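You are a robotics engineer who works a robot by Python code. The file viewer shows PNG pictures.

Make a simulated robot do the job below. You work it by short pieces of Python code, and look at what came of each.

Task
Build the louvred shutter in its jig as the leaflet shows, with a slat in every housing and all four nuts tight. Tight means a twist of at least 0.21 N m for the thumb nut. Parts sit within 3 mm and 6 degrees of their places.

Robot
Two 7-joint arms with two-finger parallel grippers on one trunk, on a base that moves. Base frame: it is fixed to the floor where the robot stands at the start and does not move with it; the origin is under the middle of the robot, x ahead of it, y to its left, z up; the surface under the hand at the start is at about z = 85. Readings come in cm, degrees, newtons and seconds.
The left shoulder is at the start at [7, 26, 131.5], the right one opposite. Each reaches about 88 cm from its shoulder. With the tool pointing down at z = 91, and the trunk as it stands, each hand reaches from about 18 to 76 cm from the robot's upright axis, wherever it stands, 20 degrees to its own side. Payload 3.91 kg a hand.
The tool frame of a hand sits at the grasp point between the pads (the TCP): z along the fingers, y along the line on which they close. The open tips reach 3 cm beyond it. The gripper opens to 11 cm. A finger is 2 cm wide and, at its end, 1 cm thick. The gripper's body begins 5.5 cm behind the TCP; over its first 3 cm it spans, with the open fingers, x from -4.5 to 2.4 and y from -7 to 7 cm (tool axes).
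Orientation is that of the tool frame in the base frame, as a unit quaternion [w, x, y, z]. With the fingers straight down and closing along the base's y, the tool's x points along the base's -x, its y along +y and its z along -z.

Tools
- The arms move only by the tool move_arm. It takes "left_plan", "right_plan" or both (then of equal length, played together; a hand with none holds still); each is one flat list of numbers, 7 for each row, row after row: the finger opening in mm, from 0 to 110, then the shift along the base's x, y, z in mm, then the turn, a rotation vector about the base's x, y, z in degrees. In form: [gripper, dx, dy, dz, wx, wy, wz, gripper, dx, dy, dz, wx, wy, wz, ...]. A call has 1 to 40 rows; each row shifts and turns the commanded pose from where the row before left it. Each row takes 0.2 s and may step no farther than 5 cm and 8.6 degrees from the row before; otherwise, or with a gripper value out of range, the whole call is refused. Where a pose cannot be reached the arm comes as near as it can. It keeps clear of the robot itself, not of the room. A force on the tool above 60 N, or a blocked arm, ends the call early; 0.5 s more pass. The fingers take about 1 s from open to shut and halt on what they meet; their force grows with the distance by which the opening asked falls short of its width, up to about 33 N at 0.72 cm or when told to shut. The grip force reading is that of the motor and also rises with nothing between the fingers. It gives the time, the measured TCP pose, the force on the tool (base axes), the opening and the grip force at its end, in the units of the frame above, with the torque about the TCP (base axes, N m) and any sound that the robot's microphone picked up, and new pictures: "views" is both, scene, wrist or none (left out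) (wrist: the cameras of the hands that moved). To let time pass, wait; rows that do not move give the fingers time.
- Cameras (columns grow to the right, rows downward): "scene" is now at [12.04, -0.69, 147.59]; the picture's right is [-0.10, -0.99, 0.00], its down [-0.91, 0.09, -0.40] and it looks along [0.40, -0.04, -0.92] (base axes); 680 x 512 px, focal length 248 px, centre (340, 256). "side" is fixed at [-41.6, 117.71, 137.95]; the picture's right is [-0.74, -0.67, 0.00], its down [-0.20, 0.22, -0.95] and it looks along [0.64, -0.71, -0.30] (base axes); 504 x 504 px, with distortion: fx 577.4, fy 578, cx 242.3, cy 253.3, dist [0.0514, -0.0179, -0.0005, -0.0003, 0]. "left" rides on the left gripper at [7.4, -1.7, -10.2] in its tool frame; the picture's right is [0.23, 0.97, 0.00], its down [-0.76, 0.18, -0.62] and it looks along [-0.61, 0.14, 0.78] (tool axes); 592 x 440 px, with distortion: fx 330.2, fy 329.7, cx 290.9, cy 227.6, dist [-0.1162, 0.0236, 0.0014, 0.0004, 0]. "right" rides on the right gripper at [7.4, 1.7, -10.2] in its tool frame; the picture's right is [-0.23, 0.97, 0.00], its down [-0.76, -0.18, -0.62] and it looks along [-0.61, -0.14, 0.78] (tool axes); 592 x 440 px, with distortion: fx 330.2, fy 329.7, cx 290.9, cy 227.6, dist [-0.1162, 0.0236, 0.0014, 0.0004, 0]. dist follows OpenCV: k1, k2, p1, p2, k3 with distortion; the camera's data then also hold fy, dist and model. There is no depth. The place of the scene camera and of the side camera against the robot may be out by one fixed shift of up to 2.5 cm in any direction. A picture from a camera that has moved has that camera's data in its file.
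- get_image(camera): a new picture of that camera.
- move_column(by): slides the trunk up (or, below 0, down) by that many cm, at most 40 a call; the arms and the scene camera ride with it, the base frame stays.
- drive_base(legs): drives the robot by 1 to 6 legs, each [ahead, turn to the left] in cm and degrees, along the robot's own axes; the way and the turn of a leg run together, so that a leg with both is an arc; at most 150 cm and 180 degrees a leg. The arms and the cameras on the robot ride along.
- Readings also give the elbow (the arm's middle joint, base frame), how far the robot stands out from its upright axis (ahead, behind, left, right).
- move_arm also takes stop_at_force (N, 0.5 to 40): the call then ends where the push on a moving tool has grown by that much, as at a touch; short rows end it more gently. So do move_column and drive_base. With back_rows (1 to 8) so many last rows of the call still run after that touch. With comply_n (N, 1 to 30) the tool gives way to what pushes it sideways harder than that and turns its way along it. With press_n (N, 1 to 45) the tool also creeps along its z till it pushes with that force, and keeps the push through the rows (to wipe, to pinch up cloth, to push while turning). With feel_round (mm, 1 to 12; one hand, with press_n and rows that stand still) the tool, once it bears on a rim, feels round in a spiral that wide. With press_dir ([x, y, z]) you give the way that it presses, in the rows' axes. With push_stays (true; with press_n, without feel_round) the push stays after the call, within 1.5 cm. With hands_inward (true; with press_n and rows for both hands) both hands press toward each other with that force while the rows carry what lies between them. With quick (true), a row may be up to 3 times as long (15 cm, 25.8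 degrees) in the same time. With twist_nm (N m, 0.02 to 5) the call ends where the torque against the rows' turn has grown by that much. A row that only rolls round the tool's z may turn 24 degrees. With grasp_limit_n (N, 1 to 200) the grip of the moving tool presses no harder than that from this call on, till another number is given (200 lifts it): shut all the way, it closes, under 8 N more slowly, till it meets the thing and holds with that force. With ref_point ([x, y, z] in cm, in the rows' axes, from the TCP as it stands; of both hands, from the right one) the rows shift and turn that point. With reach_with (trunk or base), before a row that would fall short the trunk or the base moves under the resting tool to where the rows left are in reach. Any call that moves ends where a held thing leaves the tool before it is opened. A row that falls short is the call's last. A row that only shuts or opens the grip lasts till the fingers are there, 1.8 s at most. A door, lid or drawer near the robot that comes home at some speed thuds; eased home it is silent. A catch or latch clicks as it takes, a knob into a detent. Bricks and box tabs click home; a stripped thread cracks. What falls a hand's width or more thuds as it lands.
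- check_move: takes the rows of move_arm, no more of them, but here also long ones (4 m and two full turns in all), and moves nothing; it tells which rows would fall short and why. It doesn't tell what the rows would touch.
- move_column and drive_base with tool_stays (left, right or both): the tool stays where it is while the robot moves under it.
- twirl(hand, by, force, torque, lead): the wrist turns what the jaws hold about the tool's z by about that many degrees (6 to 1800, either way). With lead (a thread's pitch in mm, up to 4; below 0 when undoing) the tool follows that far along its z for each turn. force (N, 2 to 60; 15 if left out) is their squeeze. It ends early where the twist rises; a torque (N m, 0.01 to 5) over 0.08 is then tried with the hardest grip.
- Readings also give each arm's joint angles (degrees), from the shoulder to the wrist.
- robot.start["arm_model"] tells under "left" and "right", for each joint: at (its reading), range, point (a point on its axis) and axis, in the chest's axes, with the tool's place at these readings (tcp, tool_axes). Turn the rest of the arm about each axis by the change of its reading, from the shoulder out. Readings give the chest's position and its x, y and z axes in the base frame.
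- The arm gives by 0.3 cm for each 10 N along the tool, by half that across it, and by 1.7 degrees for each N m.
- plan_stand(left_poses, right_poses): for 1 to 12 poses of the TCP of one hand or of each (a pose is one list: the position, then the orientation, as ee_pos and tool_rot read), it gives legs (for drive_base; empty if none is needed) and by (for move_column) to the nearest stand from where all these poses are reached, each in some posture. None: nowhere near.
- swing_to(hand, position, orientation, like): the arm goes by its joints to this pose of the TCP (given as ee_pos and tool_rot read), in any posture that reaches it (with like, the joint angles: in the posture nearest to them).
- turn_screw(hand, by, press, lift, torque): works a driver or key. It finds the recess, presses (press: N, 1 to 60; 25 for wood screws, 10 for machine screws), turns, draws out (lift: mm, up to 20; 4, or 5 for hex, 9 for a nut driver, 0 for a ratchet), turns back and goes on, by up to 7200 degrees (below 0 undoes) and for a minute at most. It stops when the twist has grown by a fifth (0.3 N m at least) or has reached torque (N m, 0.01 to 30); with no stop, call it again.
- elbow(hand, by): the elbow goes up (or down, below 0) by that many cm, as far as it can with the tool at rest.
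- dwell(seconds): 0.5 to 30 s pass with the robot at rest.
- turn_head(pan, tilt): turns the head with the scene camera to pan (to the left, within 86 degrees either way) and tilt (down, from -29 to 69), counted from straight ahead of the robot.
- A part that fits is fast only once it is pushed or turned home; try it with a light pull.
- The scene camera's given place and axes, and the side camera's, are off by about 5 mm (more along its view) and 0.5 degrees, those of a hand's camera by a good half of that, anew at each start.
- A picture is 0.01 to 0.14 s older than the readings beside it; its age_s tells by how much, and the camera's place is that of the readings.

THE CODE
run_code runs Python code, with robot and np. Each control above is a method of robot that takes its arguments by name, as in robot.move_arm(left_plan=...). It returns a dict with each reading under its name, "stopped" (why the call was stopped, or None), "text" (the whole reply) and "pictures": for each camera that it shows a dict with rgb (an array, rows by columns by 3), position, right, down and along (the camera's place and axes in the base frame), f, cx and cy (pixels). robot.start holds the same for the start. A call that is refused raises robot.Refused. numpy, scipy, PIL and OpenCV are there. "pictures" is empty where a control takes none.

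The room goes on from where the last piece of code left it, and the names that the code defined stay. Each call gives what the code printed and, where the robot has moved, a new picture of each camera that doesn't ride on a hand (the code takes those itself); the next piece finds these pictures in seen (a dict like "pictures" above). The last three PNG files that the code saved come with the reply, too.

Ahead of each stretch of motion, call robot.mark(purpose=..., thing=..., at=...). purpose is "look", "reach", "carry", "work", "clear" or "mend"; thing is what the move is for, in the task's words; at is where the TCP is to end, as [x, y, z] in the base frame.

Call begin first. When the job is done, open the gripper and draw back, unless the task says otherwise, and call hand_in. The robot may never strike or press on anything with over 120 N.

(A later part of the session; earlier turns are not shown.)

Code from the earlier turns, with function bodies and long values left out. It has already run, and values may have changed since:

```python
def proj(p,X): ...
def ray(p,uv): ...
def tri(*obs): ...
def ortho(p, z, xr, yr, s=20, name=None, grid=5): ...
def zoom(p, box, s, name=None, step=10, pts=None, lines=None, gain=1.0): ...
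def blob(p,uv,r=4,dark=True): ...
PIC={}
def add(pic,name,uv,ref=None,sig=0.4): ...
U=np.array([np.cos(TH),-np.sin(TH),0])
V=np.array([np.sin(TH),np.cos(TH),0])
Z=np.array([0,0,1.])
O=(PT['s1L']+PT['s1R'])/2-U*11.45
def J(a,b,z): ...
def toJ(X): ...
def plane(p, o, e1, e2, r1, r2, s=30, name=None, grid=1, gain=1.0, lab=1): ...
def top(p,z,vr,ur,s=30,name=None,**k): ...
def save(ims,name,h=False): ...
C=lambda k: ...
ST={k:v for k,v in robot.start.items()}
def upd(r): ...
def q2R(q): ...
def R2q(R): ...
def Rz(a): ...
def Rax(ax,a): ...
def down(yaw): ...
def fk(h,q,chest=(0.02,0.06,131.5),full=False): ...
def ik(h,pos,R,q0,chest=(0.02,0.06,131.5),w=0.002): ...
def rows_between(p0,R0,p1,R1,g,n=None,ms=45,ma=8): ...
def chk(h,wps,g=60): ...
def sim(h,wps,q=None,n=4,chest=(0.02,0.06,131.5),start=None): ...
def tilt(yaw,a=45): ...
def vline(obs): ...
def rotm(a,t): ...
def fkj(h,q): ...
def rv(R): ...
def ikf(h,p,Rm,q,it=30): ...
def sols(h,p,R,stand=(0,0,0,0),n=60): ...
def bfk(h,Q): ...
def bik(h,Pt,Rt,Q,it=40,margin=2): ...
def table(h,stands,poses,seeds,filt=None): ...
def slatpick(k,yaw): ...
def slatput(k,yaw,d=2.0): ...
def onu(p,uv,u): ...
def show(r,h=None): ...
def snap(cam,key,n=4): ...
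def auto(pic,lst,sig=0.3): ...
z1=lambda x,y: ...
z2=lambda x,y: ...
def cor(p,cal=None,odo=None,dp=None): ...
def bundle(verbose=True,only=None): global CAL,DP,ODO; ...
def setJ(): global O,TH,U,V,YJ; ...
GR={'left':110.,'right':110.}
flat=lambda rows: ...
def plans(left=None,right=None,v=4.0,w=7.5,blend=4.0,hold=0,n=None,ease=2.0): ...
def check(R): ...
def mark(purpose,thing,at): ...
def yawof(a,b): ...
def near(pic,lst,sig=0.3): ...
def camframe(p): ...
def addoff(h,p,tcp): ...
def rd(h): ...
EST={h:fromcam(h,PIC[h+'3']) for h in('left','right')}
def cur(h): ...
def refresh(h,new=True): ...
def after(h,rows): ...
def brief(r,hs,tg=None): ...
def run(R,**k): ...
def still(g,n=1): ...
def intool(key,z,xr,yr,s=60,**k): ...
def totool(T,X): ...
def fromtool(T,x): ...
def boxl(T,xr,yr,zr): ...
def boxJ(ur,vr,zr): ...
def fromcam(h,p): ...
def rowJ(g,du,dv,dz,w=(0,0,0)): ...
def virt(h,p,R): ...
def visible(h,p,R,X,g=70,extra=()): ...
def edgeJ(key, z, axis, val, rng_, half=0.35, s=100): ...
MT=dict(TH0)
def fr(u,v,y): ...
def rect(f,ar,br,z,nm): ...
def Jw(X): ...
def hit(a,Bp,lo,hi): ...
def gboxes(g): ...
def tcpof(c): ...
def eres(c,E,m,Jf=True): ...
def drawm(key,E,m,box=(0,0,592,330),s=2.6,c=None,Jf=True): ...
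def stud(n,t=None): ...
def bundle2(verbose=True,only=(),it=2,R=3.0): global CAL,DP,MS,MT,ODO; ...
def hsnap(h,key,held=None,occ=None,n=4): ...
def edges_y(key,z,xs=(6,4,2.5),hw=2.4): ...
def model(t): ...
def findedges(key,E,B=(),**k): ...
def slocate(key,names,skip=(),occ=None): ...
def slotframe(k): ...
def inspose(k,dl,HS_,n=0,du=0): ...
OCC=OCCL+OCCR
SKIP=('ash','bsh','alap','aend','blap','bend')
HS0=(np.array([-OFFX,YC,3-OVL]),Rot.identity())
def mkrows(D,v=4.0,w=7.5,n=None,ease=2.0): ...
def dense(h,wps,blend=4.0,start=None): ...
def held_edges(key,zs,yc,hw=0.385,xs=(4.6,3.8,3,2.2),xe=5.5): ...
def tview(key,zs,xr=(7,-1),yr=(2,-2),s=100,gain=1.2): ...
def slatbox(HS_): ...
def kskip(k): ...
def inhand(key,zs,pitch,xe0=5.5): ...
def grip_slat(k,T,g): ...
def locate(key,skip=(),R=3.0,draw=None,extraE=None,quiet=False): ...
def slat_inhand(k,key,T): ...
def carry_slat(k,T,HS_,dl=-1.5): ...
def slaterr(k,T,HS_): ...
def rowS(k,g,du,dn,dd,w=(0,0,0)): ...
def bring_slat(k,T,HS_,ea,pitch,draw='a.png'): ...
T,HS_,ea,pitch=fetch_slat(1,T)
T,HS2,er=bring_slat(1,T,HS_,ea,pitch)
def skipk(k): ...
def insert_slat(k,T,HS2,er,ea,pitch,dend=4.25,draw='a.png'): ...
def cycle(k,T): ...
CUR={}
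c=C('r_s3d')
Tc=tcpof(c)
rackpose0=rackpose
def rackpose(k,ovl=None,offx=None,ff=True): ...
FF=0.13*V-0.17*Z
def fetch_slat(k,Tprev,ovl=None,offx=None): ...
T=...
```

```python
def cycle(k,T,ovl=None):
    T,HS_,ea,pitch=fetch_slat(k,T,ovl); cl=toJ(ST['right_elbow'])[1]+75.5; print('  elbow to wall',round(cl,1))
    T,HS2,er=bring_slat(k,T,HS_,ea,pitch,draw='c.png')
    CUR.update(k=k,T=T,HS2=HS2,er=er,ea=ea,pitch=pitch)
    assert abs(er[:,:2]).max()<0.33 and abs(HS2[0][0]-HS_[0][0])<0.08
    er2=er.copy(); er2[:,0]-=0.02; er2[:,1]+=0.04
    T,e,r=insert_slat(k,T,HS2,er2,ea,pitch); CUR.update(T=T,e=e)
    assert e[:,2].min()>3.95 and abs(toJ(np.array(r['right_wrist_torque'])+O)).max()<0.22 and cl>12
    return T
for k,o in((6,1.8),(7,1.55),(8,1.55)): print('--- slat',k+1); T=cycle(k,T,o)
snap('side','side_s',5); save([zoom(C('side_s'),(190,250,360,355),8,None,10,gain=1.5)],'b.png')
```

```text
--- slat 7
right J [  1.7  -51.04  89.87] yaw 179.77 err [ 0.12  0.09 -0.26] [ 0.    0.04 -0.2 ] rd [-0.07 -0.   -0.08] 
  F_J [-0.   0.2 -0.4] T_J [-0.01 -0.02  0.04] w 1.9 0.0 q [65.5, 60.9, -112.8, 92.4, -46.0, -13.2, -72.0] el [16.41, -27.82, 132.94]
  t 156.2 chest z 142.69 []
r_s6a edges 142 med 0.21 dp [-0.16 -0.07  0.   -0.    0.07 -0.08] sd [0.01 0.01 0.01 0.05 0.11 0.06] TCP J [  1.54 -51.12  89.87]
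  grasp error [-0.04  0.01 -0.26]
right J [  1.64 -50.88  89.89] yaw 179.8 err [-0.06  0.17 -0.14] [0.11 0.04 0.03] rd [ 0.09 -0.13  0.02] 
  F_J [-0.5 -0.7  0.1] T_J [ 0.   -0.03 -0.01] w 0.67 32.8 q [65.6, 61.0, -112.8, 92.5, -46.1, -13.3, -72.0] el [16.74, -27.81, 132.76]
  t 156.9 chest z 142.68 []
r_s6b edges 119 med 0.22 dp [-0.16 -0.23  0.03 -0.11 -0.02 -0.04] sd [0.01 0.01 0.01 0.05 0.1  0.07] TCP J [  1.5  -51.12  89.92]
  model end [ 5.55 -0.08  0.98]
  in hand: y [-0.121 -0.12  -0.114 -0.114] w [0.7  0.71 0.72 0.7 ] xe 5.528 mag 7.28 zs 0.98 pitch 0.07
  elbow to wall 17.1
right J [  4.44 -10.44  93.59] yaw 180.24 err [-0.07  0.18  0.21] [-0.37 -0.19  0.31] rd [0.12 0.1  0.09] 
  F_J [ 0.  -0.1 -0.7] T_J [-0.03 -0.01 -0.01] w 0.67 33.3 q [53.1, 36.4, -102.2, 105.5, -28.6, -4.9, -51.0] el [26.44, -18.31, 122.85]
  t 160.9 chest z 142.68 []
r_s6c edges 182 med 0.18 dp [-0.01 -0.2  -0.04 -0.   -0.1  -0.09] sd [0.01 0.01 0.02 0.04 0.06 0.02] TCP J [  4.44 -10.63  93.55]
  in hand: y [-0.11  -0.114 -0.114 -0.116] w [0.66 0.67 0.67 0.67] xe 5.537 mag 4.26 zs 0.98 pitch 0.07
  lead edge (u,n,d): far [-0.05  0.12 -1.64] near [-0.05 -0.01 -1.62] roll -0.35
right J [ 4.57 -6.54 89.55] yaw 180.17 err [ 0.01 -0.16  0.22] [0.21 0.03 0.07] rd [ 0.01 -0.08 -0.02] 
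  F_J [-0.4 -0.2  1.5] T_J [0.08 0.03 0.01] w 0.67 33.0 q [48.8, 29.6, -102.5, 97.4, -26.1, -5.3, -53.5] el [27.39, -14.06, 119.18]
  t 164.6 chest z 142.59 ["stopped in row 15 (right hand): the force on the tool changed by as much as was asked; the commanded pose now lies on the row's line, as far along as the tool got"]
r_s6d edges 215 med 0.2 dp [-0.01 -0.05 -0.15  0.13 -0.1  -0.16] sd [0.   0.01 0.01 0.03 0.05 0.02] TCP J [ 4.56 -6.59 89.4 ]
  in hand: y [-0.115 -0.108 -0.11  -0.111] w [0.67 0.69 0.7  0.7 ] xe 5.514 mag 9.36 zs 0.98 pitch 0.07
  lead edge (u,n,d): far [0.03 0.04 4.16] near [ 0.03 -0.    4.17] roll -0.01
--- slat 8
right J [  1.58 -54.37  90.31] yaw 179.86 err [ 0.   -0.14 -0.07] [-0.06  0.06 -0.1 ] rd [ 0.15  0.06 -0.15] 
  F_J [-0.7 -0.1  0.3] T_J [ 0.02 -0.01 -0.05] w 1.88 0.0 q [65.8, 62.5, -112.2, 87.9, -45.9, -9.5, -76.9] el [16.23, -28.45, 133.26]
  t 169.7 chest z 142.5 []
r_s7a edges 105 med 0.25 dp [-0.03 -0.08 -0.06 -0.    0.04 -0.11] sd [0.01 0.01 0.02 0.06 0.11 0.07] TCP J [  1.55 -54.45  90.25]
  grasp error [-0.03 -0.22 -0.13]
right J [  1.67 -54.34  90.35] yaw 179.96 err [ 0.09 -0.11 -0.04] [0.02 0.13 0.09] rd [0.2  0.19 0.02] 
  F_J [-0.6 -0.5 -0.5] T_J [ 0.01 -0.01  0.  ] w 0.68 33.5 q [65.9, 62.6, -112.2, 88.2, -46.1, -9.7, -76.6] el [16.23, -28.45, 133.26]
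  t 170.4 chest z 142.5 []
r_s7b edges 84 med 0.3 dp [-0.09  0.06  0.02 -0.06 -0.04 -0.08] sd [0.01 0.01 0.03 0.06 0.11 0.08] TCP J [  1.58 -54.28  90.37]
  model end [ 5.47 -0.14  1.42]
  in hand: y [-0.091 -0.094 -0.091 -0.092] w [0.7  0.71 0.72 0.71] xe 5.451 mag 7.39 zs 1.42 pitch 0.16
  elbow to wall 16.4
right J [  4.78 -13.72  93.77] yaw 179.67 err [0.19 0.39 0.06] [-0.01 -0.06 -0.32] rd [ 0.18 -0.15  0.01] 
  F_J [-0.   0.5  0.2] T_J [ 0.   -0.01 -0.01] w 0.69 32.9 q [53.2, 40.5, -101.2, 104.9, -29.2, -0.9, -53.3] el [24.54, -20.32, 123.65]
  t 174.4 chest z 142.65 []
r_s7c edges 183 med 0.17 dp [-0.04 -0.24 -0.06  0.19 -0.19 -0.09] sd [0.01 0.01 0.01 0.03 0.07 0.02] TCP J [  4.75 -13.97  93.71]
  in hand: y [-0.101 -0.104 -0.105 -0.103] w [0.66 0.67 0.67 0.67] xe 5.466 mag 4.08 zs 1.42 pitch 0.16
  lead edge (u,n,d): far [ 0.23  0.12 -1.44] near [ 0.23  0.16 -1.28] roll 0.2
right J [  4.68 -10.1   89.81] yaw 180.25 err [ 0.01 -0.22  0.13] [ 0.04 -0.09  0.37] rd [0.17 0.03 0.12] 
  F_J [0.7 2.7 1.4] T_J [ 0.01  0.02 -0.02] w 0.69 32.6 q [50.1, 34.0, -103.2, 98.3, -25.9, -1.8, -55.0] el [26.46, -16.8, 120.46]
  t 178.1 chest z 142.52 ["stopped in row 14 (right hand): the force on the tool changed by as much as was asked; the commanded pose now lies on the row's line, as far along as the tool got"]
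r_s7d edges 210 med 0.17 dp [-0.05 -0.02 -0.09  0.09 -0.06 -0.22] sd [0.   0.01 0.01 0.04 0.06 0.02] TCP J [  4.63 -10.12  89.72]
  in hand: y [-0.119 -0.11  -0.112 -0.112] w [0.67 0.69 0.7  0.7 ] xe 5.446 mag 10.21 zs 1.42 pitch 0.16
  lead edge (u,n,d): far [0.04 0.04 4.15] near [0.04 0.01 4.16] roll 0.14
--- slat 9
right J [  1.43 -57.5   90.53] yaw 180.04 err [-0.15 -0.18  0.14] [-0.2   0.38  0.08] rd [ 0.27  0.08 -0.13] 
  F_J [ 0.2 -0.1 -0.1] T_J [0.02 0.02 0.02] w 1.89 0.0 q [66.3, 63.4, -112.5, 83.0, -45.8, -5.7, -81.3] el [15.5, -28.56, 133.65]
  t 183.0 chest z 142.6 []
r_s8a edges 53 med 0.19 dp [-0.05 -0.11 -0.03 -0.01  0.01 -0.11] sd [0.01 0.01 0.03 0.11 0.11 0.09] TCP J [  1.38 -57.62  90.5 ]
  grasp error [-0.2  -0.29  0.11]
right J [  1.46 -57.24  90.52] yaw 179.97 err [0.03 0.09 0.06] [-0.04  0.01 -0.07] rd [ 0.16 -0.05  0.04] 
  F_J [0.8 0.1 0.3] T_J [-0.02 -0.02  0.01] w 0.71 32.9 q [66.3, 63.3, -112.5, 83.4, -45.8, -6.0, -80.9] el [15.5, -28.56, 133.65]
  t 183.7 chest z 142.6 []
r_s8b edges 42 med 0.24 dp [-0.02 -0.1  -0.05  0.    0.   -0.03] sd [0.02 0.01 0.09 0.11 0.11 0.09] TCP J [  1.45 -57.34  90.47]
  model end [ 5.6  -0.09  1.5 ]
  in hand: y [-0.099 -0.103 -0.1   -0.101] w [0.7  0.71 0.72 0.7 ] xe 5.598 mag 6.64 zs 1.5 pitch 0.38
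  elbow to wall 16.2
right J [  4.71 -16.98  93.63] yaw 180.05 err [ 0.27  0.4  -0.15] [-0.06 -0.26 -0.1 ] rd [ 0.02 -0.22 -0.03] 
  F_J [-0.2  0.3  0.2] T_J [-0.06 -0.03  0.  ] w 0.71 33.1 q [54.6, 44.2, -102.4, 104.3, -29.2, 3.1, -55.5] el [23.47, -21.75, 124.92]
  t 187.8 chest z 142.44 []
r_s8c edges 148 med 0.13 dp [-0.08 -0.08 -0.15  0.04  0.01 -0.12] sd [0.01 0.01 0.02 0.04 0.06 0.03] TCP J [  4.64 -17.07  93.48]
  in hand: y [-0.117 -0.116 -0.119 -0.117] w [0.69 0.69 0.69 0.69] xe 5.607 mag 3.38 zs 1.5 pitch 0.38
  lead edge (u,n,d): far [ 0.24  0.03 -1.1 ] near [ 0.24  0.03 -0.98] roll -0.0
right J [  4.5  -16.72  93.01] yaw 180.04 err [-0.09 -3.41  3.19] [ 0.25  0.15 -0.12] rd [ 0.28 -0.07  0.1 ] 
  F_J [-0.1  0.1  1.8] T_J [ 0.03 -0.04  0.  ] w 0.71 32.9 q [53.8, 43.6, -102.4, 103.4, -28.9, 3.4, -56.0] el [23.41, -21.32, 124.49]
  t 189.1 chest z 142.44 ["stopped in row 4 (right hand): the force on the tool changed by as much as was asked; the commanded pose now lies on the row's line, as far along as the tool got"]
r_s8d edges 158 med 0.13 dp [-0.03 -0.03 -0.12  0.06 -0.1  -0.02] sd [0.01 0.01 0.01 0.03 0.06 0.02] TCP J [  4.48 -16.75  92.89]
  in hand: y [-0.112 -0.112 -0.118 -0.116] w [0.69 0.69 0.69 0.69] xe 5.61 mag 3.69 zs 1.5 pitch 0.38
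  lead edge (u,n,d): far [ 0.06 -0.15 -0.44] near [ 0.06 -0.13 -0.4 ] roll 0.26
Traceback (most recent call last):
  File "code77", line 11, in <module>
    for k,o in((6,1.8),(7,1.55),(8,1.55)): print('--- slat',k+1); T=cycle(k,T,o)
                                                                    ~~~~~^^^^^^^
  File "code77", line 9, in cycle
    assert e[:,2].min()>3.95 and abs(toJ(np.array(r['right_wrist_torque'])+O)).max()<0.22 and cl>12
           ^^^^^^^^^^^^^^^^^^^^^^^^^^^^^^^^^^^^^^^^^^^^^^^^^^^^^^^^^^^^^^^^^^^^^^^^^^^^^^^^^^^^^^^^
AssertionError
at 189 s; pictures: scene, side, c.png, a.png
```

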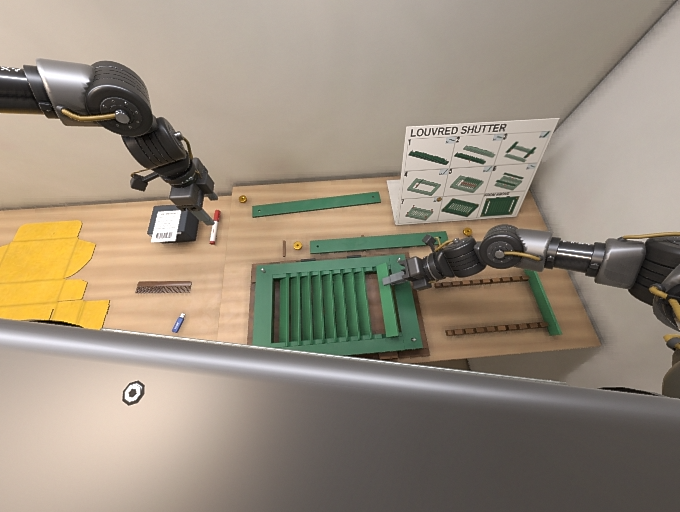

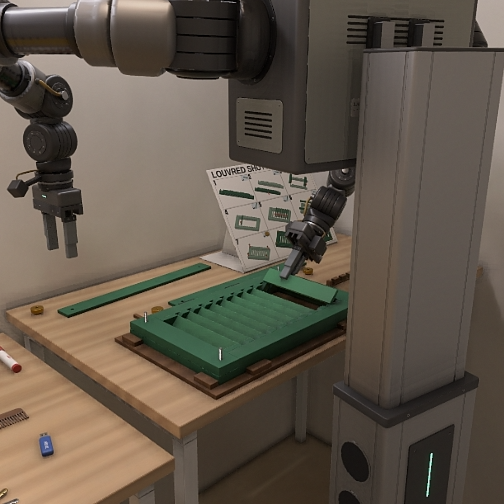

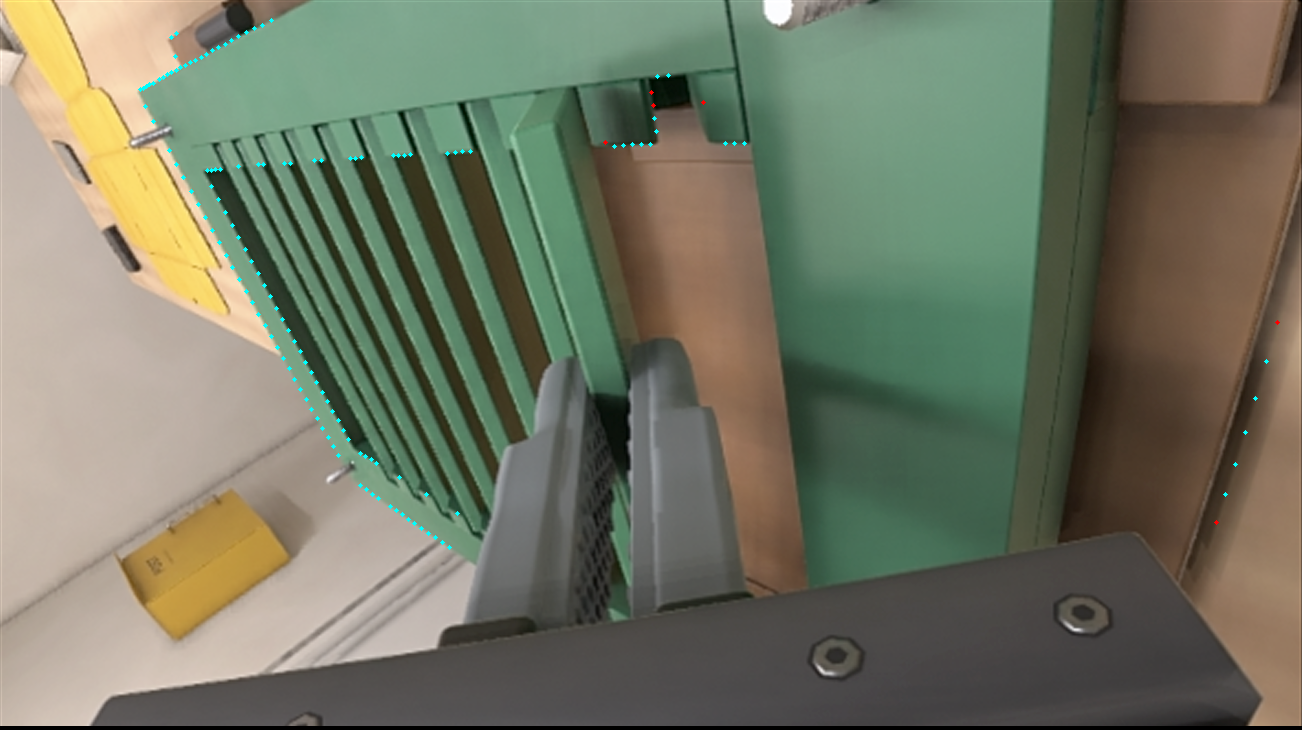

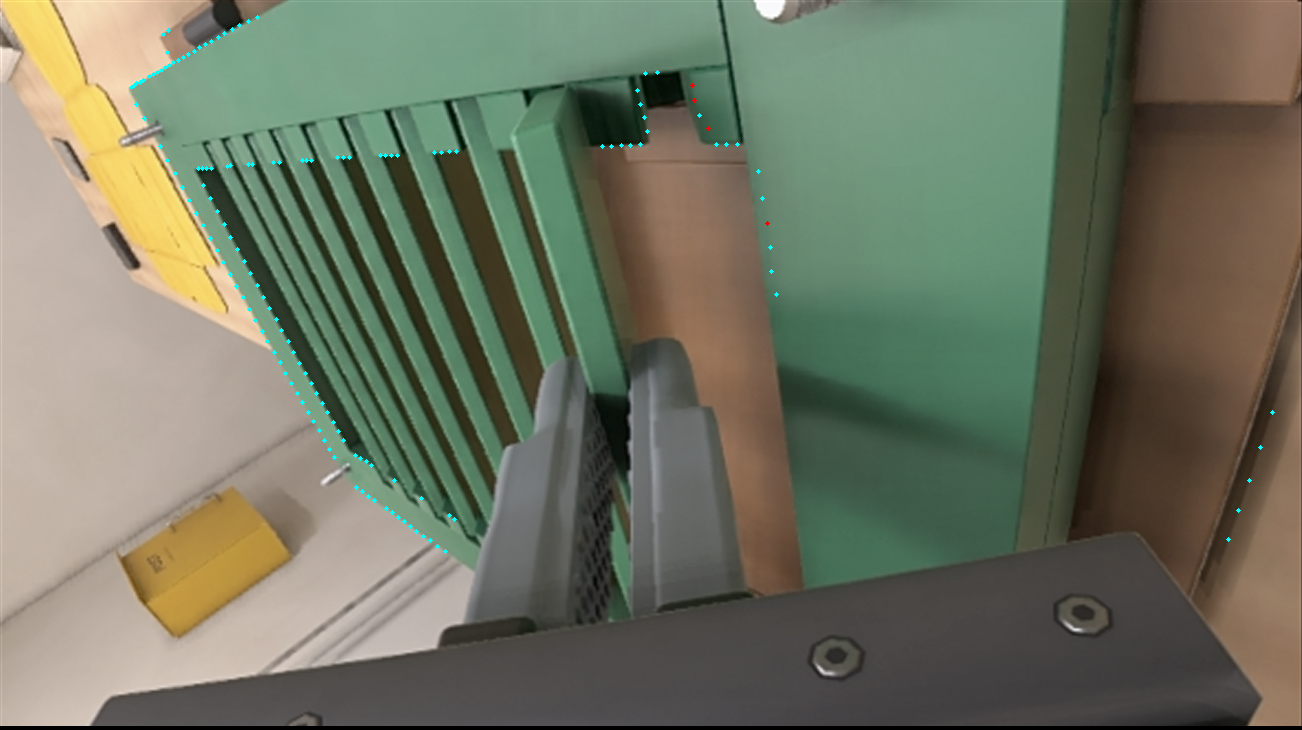

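```python
k=8; HS2,ea,pitch=CUR['HS2'],CUR['ea'],CUR['pitch']
rows=[rowS(k,0,-0.08,0.12,0.0),rowS(k,0,0,0,0.3),rowS(k,0,0,-0.03,0.33),rowS(k,0,0,0,0.33)]+[rowS(k,0,0,0,0.47)]*8
r=run({'right':rows},stop_at_force=6)
key='r_s8e'; hsnap('right',key,slatbox(HS2),OCC); T=locate(key,skip=skipk(k),draw='a.png')
HS3=inhand(key,ea[2],pitch,ea[0]); e=slaterr(k,T,HS3)
```

```text
right J [  4.43 -13.34  90.04] yaw 180.19 err [ 0.   -0.02  0.31] [0.02 0.01 0.15] rd [ 0.03  0.06 -0.12] 
  F_J [1.  2.3 1.2] T_J [0.07 0.03 0.07] w 0.71 33.4 q [50.2, 38.0, -102.5, 98.7, -26.8, 1.3, -57.1] el [25.04, -18.64, 121.54]
  t 192.4 chest z 142.3 ["stopped in row 12 (right hand): the force on the tool changed by as much as was asked; the commanded pose now lies on the row's line, as far along as the tool got"]
r_s8e edges 179 med 0.14 dp [-0.11  0.05 -0.25  0.04 -0.09 -0.12] sd [0.01 0.03 0.02 0.05 0.06 0.03] TCP J [  4.32 -13.3   89.79]
  in hand: y [-0.136 -0.12  -0.122 -0.119] w [0.66 0.69 0.7  0.69] xe 5.774 mag 17.1 zs 1.5 pitch 0.38
  lead edge (u,n,d): far [0.06 0.11 4.2 ] near [0.06 0.12 4.23] roll 0.26
at 192 s; pictures: scene, side, a.png
```

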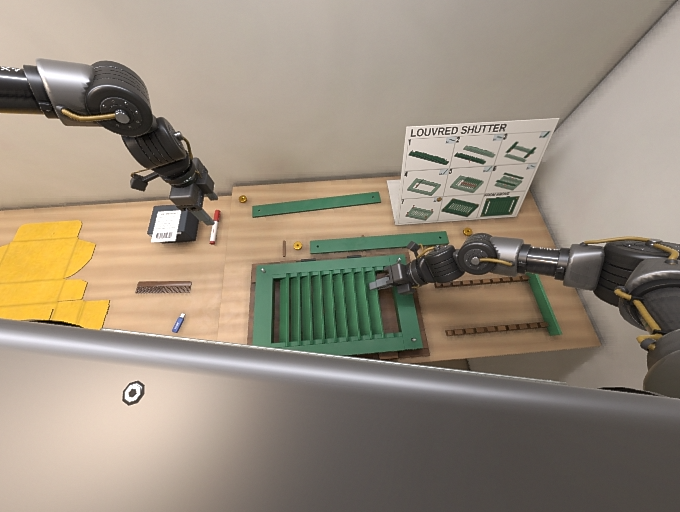

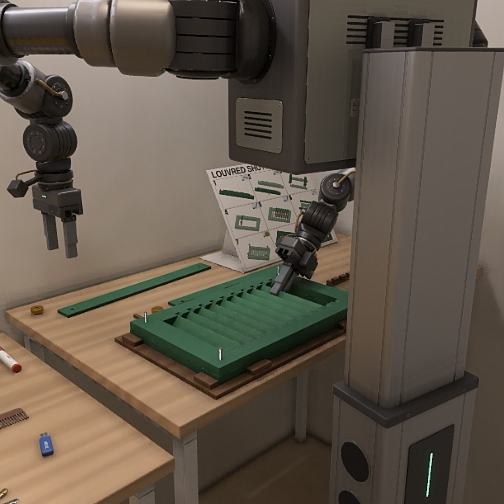

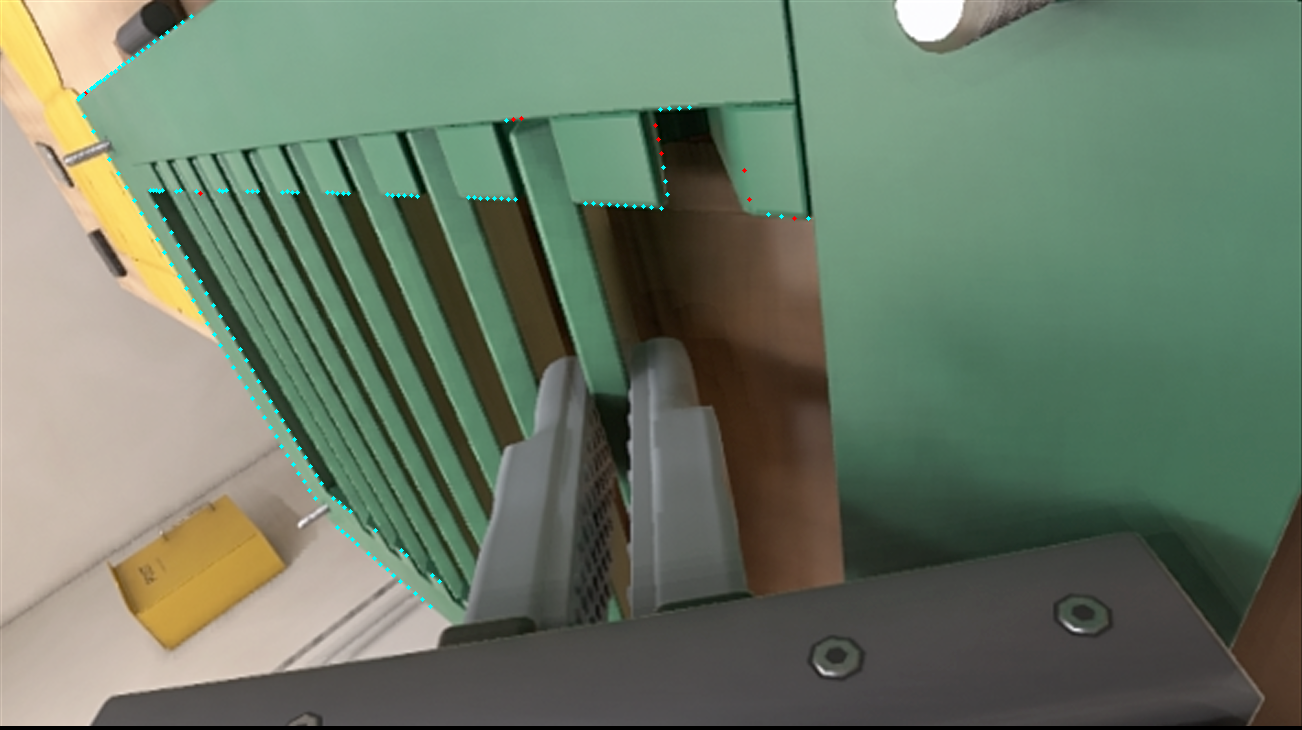

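```python
for key in['r_s8c','r_s8d','r_s8e']: print(key,[edgeJ(key,MT['ZJ']+MT['H'],'v',-17.58,r_,0.3) for r_ in((7,8.5),(4,6))],edgeJ(key,MT['ZJ']+MT['H'],'v',-22.42,(5,9),0.3))
print(toJ(slotframe(9)[0]))
save([top(C('r_s8d'),MT['ZJ']+MT['H'],(-10,-24),(12,3),90,grid=.5,lab=2)],'b.png')
T,HS_,ea,pitch=fetch_slat(9,T,0.95); print('  elbow to wall',round(toJ(ST['right_elbow'])[1]+75.5,1))
```

```text
r_s8c [np.float64(-17.369), np.float64(-17.353)] -22.185
r_s8d [np.float64(-17.394), np.float64(-17.38)] -22.202
r_s8e [np.float64(-17.337), np.float64(-17.343)] -22.166
[ -0.02938946 -15.87652388  89.22554795]
right J [  1.26 -60.56  90.92] yaw 179.97 err [-0.32 -0.14 -0.06] [-0.33 -0.09  0.  ] rd [ 0.21 -0.11  0.04] 
  F_J [-0.1  0.6  0.3] T_J [0.01 0.01 0.03] w 1.86 0.0 q [67.8, 65.0, -113.2, 79.3, -45.7, -2.2, -85.1] el [14.49, -28.73, 133.71]
  t 197.4 chest z 142.03 []
r_s9a edges 33 med 0.21 dp [-0.02 -0.12 -0.06 -0.01  0.01 -0.05] sd [0.02 0.02 0.1  0.11 0.11 0.09] TCP J [  1.24 -60.68  90.86]
  grasp error [-0.33 -0.26 -0.13]
right J [  1.47 -60.45  91.  ] yaw 179.92 err [ 0.22 -0.04  0.  ] [-0.08 -0.06 -0.05] rd [0.21 0.09 0.02] 
  F_J [-0.1 -1.1  0.1] T_J [-0.03  0.01  0.  ] w 0.66 33.0 q [68.0, 65.0, -113.1, 79.9, -45.9, -2.5, -84.7] el [14.75, -28.83, 134.18]
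  t 198.1 chest z 142.03 []
r_s9b no edges
  model end [ 5.56 -0.12  2.08]
  in hand: y [-0.09  -0.1   -0.096 -0.1  ] w [0.71 0.7  0.71 0.7 ] xe 5.764 mag 6.38 zs 2.08 pitch -0.17
  elbow to wall 15.9
at 198 s; pictures: scene, side, b.png
```

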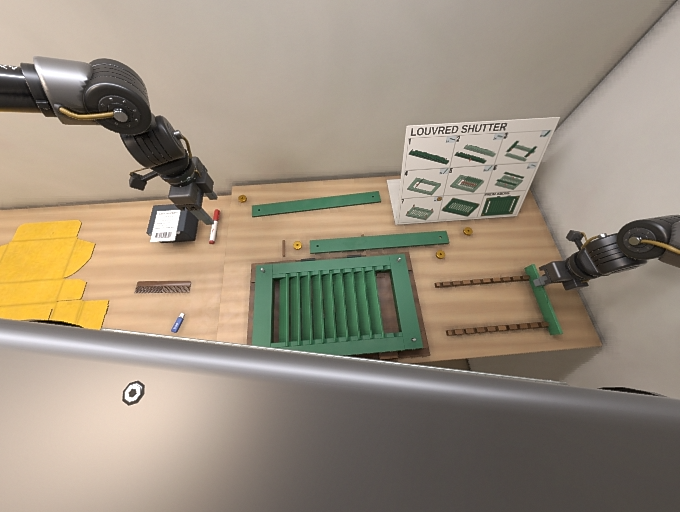

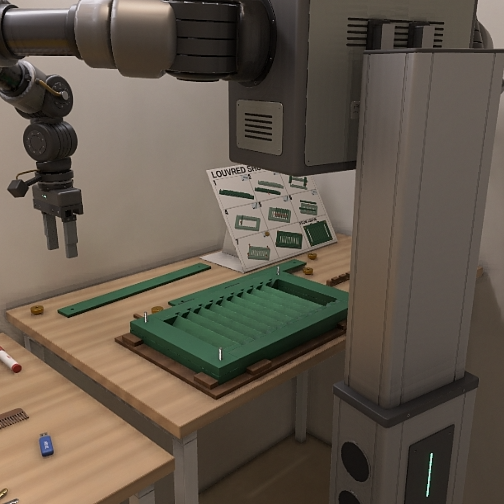

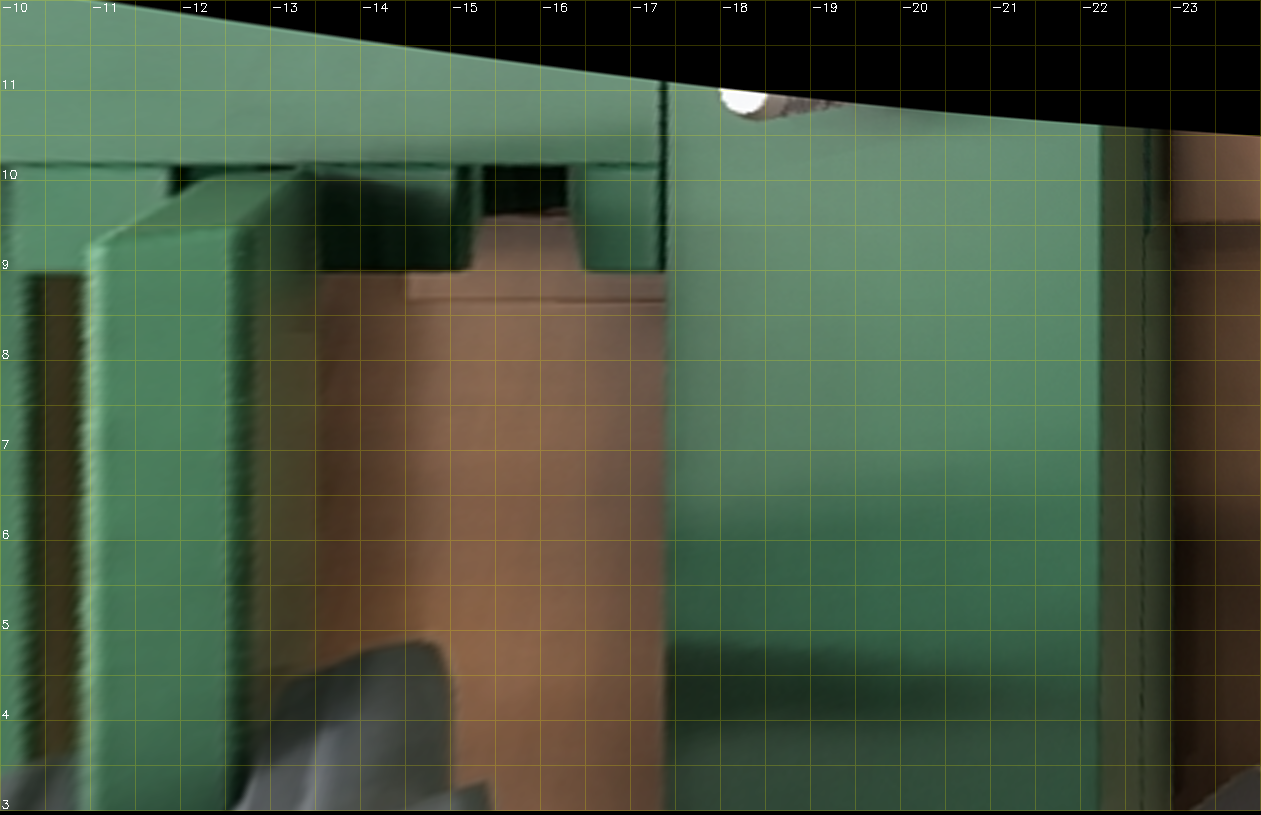

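```python
MT['Rv']=-19.92
def groups(key,skip):
    E,B=model(MT); m=findedges(key,E,B,skip=skip,thr=3,R=5); e=eres(C(key),E,m); o={}
    for i,x in zip(m['idx'],e): o.setdefault(E[i][0],[]).append(x)
    print({k:(len(v),round(float(np.median(v)),1)) for k,v in o.items()})
for key in['r_s8c','r_s8d','r_s8e']:
    locate(key,skip=skipk(8)+('plate','pbot'),R=5); groups(key,skipk(8)); print(edgeJ(key,MT['ZJ']+MT['H'],'v',-17.45,(5,8),0.3),edgeJ(key,MT['ZJ']+MT['H'],'v',-22.3,(5,9),0.3))
E,B=model(MT); LE=[(Jw(a),Jw(b)) for nm,a,b in E if nm.startswith(('ah','ain','R','ash'))]
save([zoom(C('r_s8e'),(190,20,390,120),7,None,10,lines=LE,gain=1.3),zoom(C('r_s8e'),(190,20,390,120),7,None,10,gain=1.3)],'a.png')
```

```text
r_s8c edges 177 med 0.11 dp [-0.07 -0.28 -0.08 -0.01 -0.09 -0.07] sd [0.01 0.01 0.03 0.05 0.07 0.03] TCP J [  4.66 -17.27  93.55]
{'plate': (3, -0.1), 'aout': (21, -0.2), 'ain': (30, -0.0), 'ahup9': (4, -1.6), 'ahlo9': (4, 3.1), 'ahb9': (2, 0.6), 'bout': (10, 0.1), 'bin': (7, -0.0), 'Lo': (30, 0.1), 'Li': (24, -0.1), 'Le': (9, 0.3), 'Ro': (13, -0.0), 'Ri': (23, 0.2), 'pbot': (8, -1.3)}
-17.506 -22.361
r_s8d edges 179 med 0.12 dp [-0.03 -0.2  -0.09  0.05 -0.14  0.01] sd [0.01 0.01 0.02 0.04 0.07 0.03] TCP J [  4.49 -16.92  92.92]
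{'plate': (3, -0.2), 'aout': (20, -0.1), 'ain': (32, 0.0), 'ahup9': (4, -2.4), 'ahlo9': (4, 2.0), 'ahb9': (2, 0.5), 'bout': (11, 0.1), 'bin': (8, -0.1), 'Lo': (31, 0.1), 'Li': (24, -0.1), 'Le': (9, 0.3), 'Ro': (12, -0.0), 'Ri': (22, -0.2), 'pbot': (6, -2.0)}
-17.524 -22.357
r_s8e edges 200 med 0.15 dp [-0.13 -0.13 -0.26  0.09 -0.09 -0.13] sd [0.   0.01 0.01 0.03 0.05 0.02] TCP J [  4.32 -13.48  89.78]
{'aout': (21, -0.1), 'ain': (52, -0.0), 'ahup8': (5, 0.2), 'ahlo8': (5, -1.2), 'ahb8': (3, 0.5), 'ahup9': (6, 0.9), 'ahlo9': (6, 2.4), 'ahb9': (4, 0.4), 'bout': (10, 0.1), 'bin': (9, -0.0), 'Lo': (34, 0.1), 'Li': (26, -0.0), 'Le': (11, 0.4), 'Ro': (1, 0.2), 'Ri': (11, -0.3)}
-17.518 -22.346
at 198 s; pictures: a.png
```

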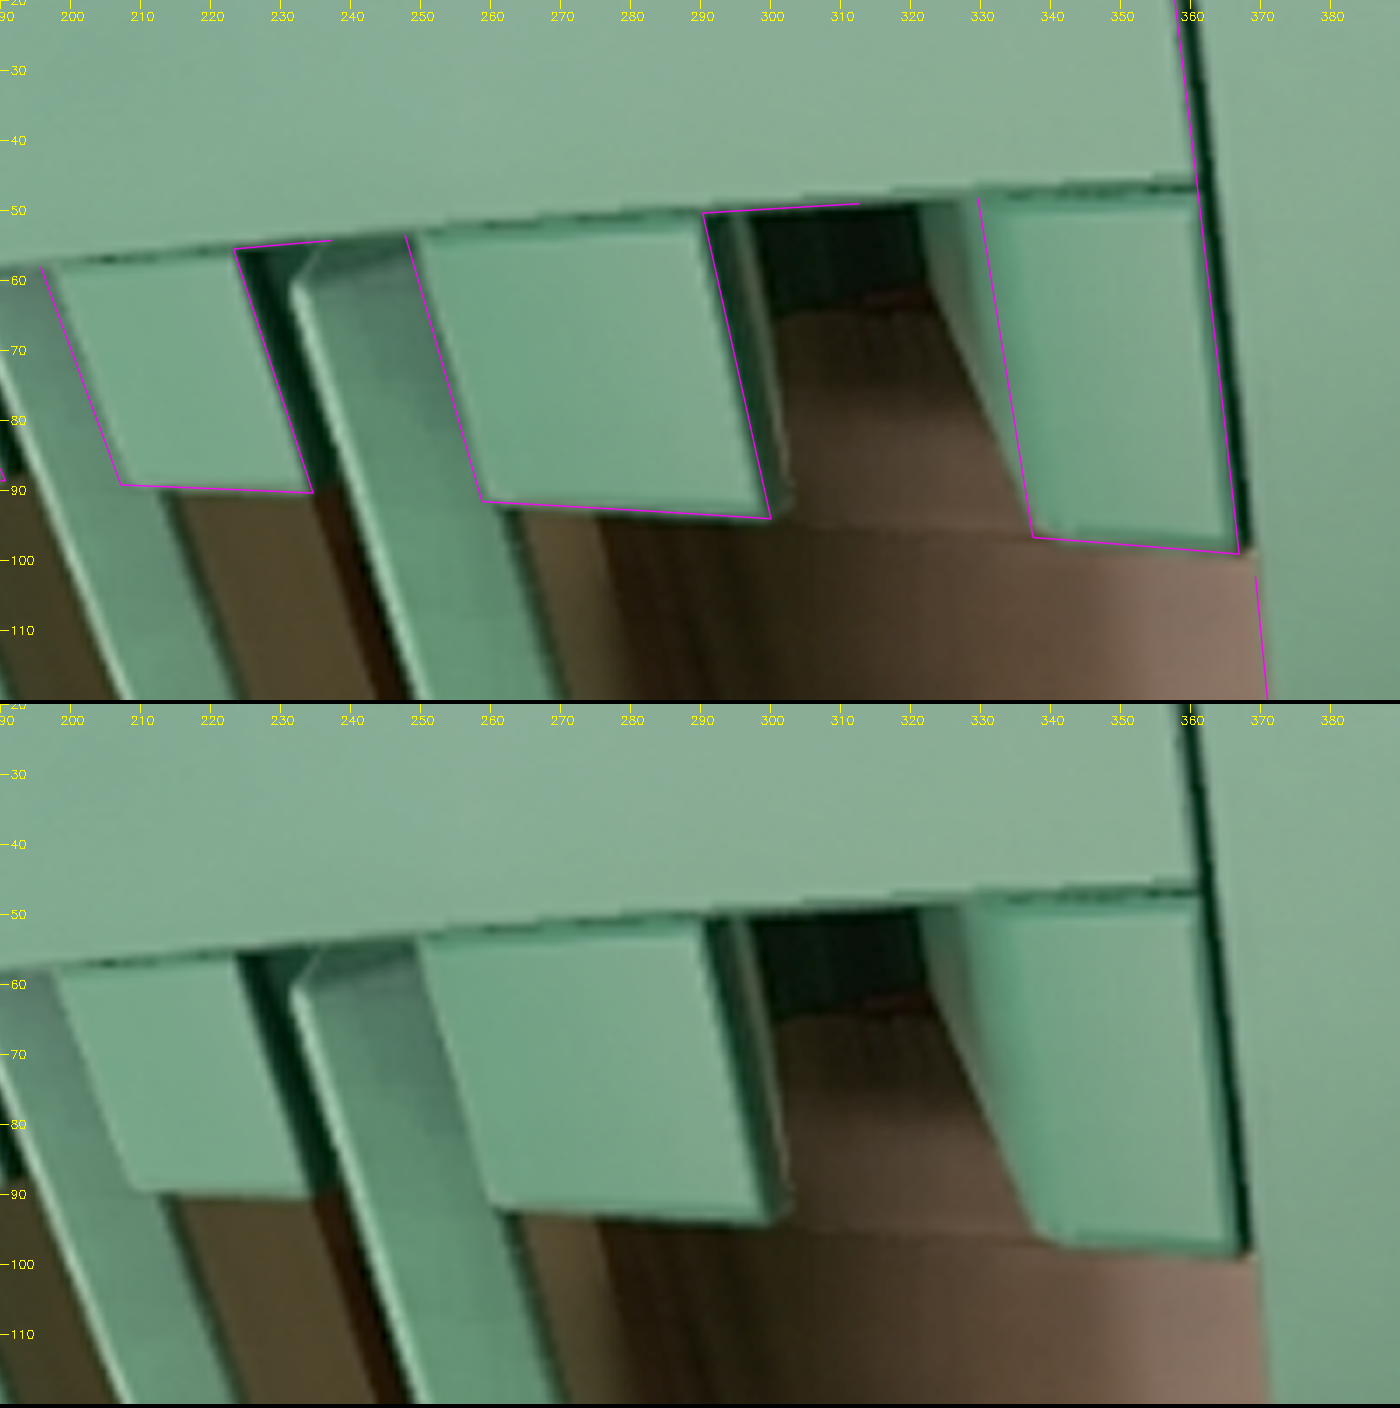

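```python
import inspect
k=9
R,pi,Ri=carry_slat(k,T,HS_); c=robot.check_move(right_plan=flat(R['right'])); print(c['text']); assert 'every row' in c['text']
mark('carry','slat 10',inspose(k,1.3,HS_)[0])
r=run(R); assert r['stopped'] is None
key='r_s9c'; hsnap('right',key,slatbox(HS_),OCC); T=locate(key,skip=skipk(k)+('plate','pbot'),R=5,draw='a.png')
HS2=inhand(key,ea[2],pitch,ea[0]); er=slaterr(k,T,HS2)
save([PIC[key]['rgb']],'b.png')
```

```text
every row is in reach
right J [  4.27 -20.75  94.07] yaw 179.64 err [ 0.02  0.2  -0.08] [ 0.07  0.05 -0.11] rd [ 0.18 -0.2   0.15] 
  F_J [-0.5 -0.6  0. ] T_J [ 0.03 -0.03  0.02] w 0.7 33.0 q [55.4, 48.8, -102.4, 104.2, -29.8, 7.0, -57.9] el [21.61, -23.73, 126.4]
  t 202.1 chest z 142.37 []
r_s9c edges 154 med 0.1 dp [-0.02 -0.22  0.    0.03 -0.1  -0.07] sd [0.02 0.03 0.03 0.05 0.07 0.04] TCP J [  4.27 -20.97  94.08]
  in hand: y [-0.113 -0.112 -0.117 -0.114] w [0.69 0.69 0.69 0.69] xe 5.811 mag 3.58 zs 2.08 pitch -0.17
  lead edge (u,n,d): far [ 0.08 -0.05 -1.47] near [ 0.08 -0.02 -1.42] roll 0.1
at 202 s; pictures: scene, side, a.png, b.png
```

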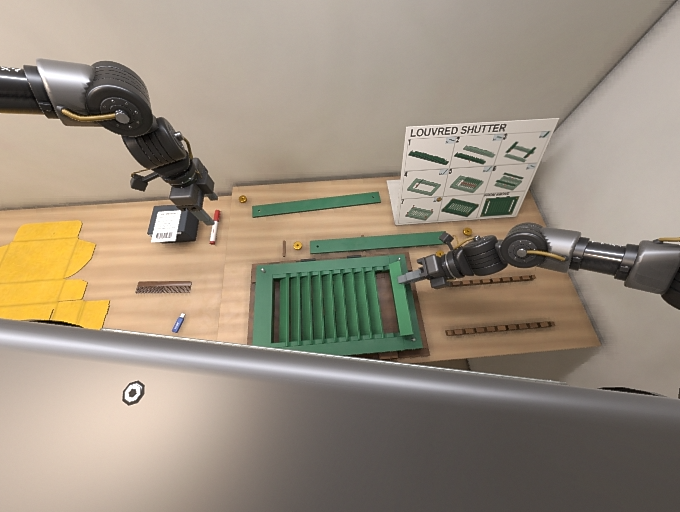

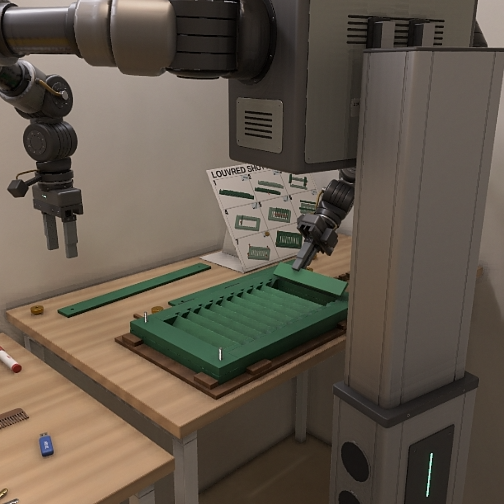

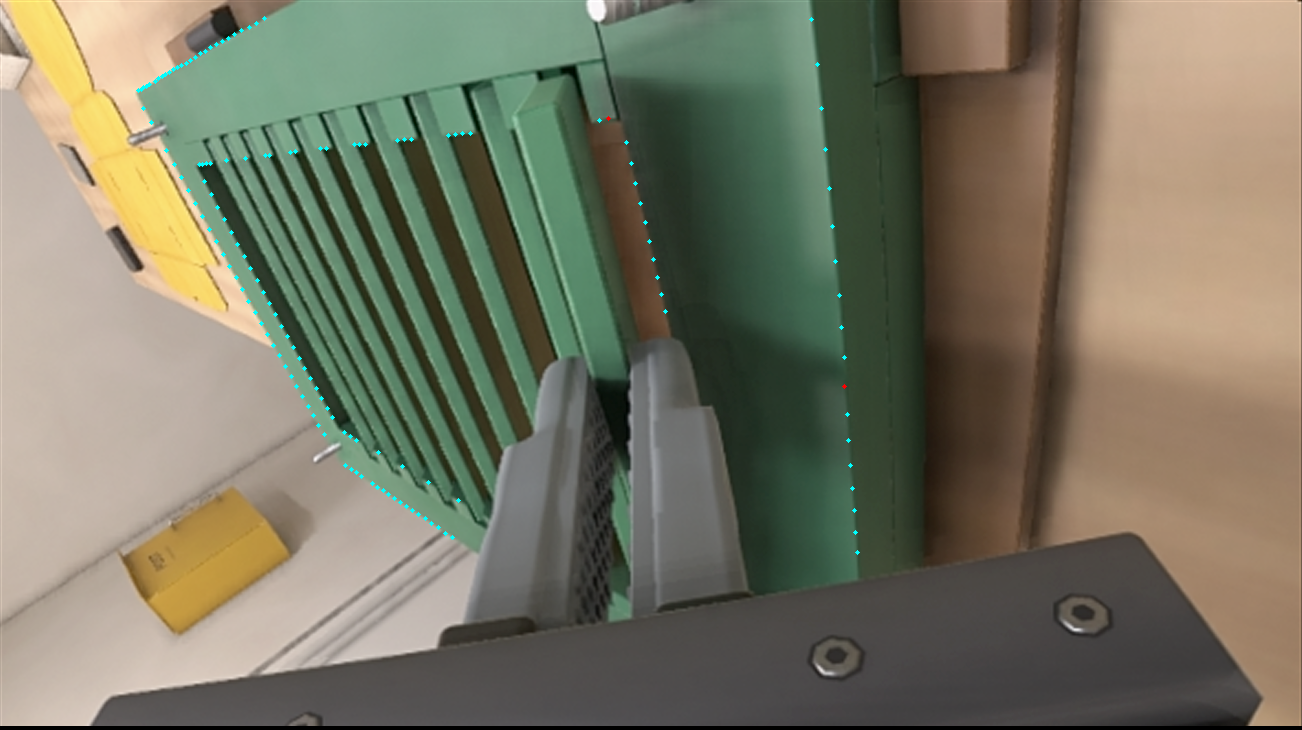

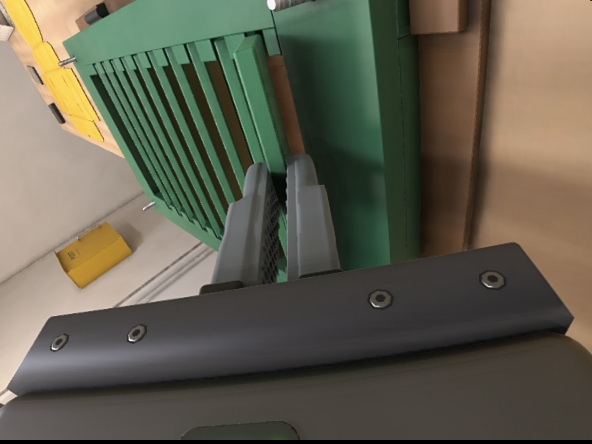

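```python
mark('work','slat 10 into its housings',inspose(9,1.1,HS2)[0])
d0=er[:,2].mean()
rows=[rowS(9,0,-0.01,0.0,0.4),rowS(9,0,0,0,0.4)]; d0+=0.8
n=5; rows+=[rowS(9,0,0,0,(1.1-d0)/n)]*n
r=run({'right':rows},stop_at_force=5); print(r['stopped'])
key='r_s9d'; hsnap('right',key,slatbox(HS2),OCC); T=locate(key,skip=skipk(9)+('plate','pbot'),R=5,draw='a.png')
HS3=inhand(key,ea[2],pitch,ea[0]); e=slaterr(9,T,HS3)
```

```text
right J [  4.33 -19.82  93.34] yaw 179.78 err [ 0.07 -0.87  1.07] [0.03 0.13 0.14] rd [ 0.18 -0.09 -0.02] 
  F_J [-1.3 -0.8 -0.6] T_J [-0.02  0.02  0.03] w 0.7 33.2 q [54.4, 47.2, -102.4, 103.0, -29.3, 6.4, -58.0] el [22.1, -22.94, 125.89]
  t 203.7 chest z 142.36 ["stopped in row 5 (right hand): the force on the tool changed by as much as was asked; the commanded pose now lies on the row's line, as far along as the tool got"]
stopped in row 5 (right hand): the force on the tool changed by as much as was asked; the commanded pose now lies on the row's line, as far along as the tool got
r_s9d edges 150 med 0.09 dp [-0.01 -0.22 -0.13 -0.03 -0.11 -0.08] sd [0.01 0.02 0.03 0.05 0.07 0.03] TCP J [  4.34 -20.04  93.21]
  in hand: y [-0.115 -0.114 -0.12  -0.117] w [0.69 0.69 0.69 0.7 ] xe 5.785 mag 3.6 zs 2.08 pitch -0.17
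  lead edge (u,n,d): far [ 0.11 -0.   -0.18] near [ 0.11  0.03 -0.19] roll 0.06
at 204 s; pictures: scene, side, a.png
```

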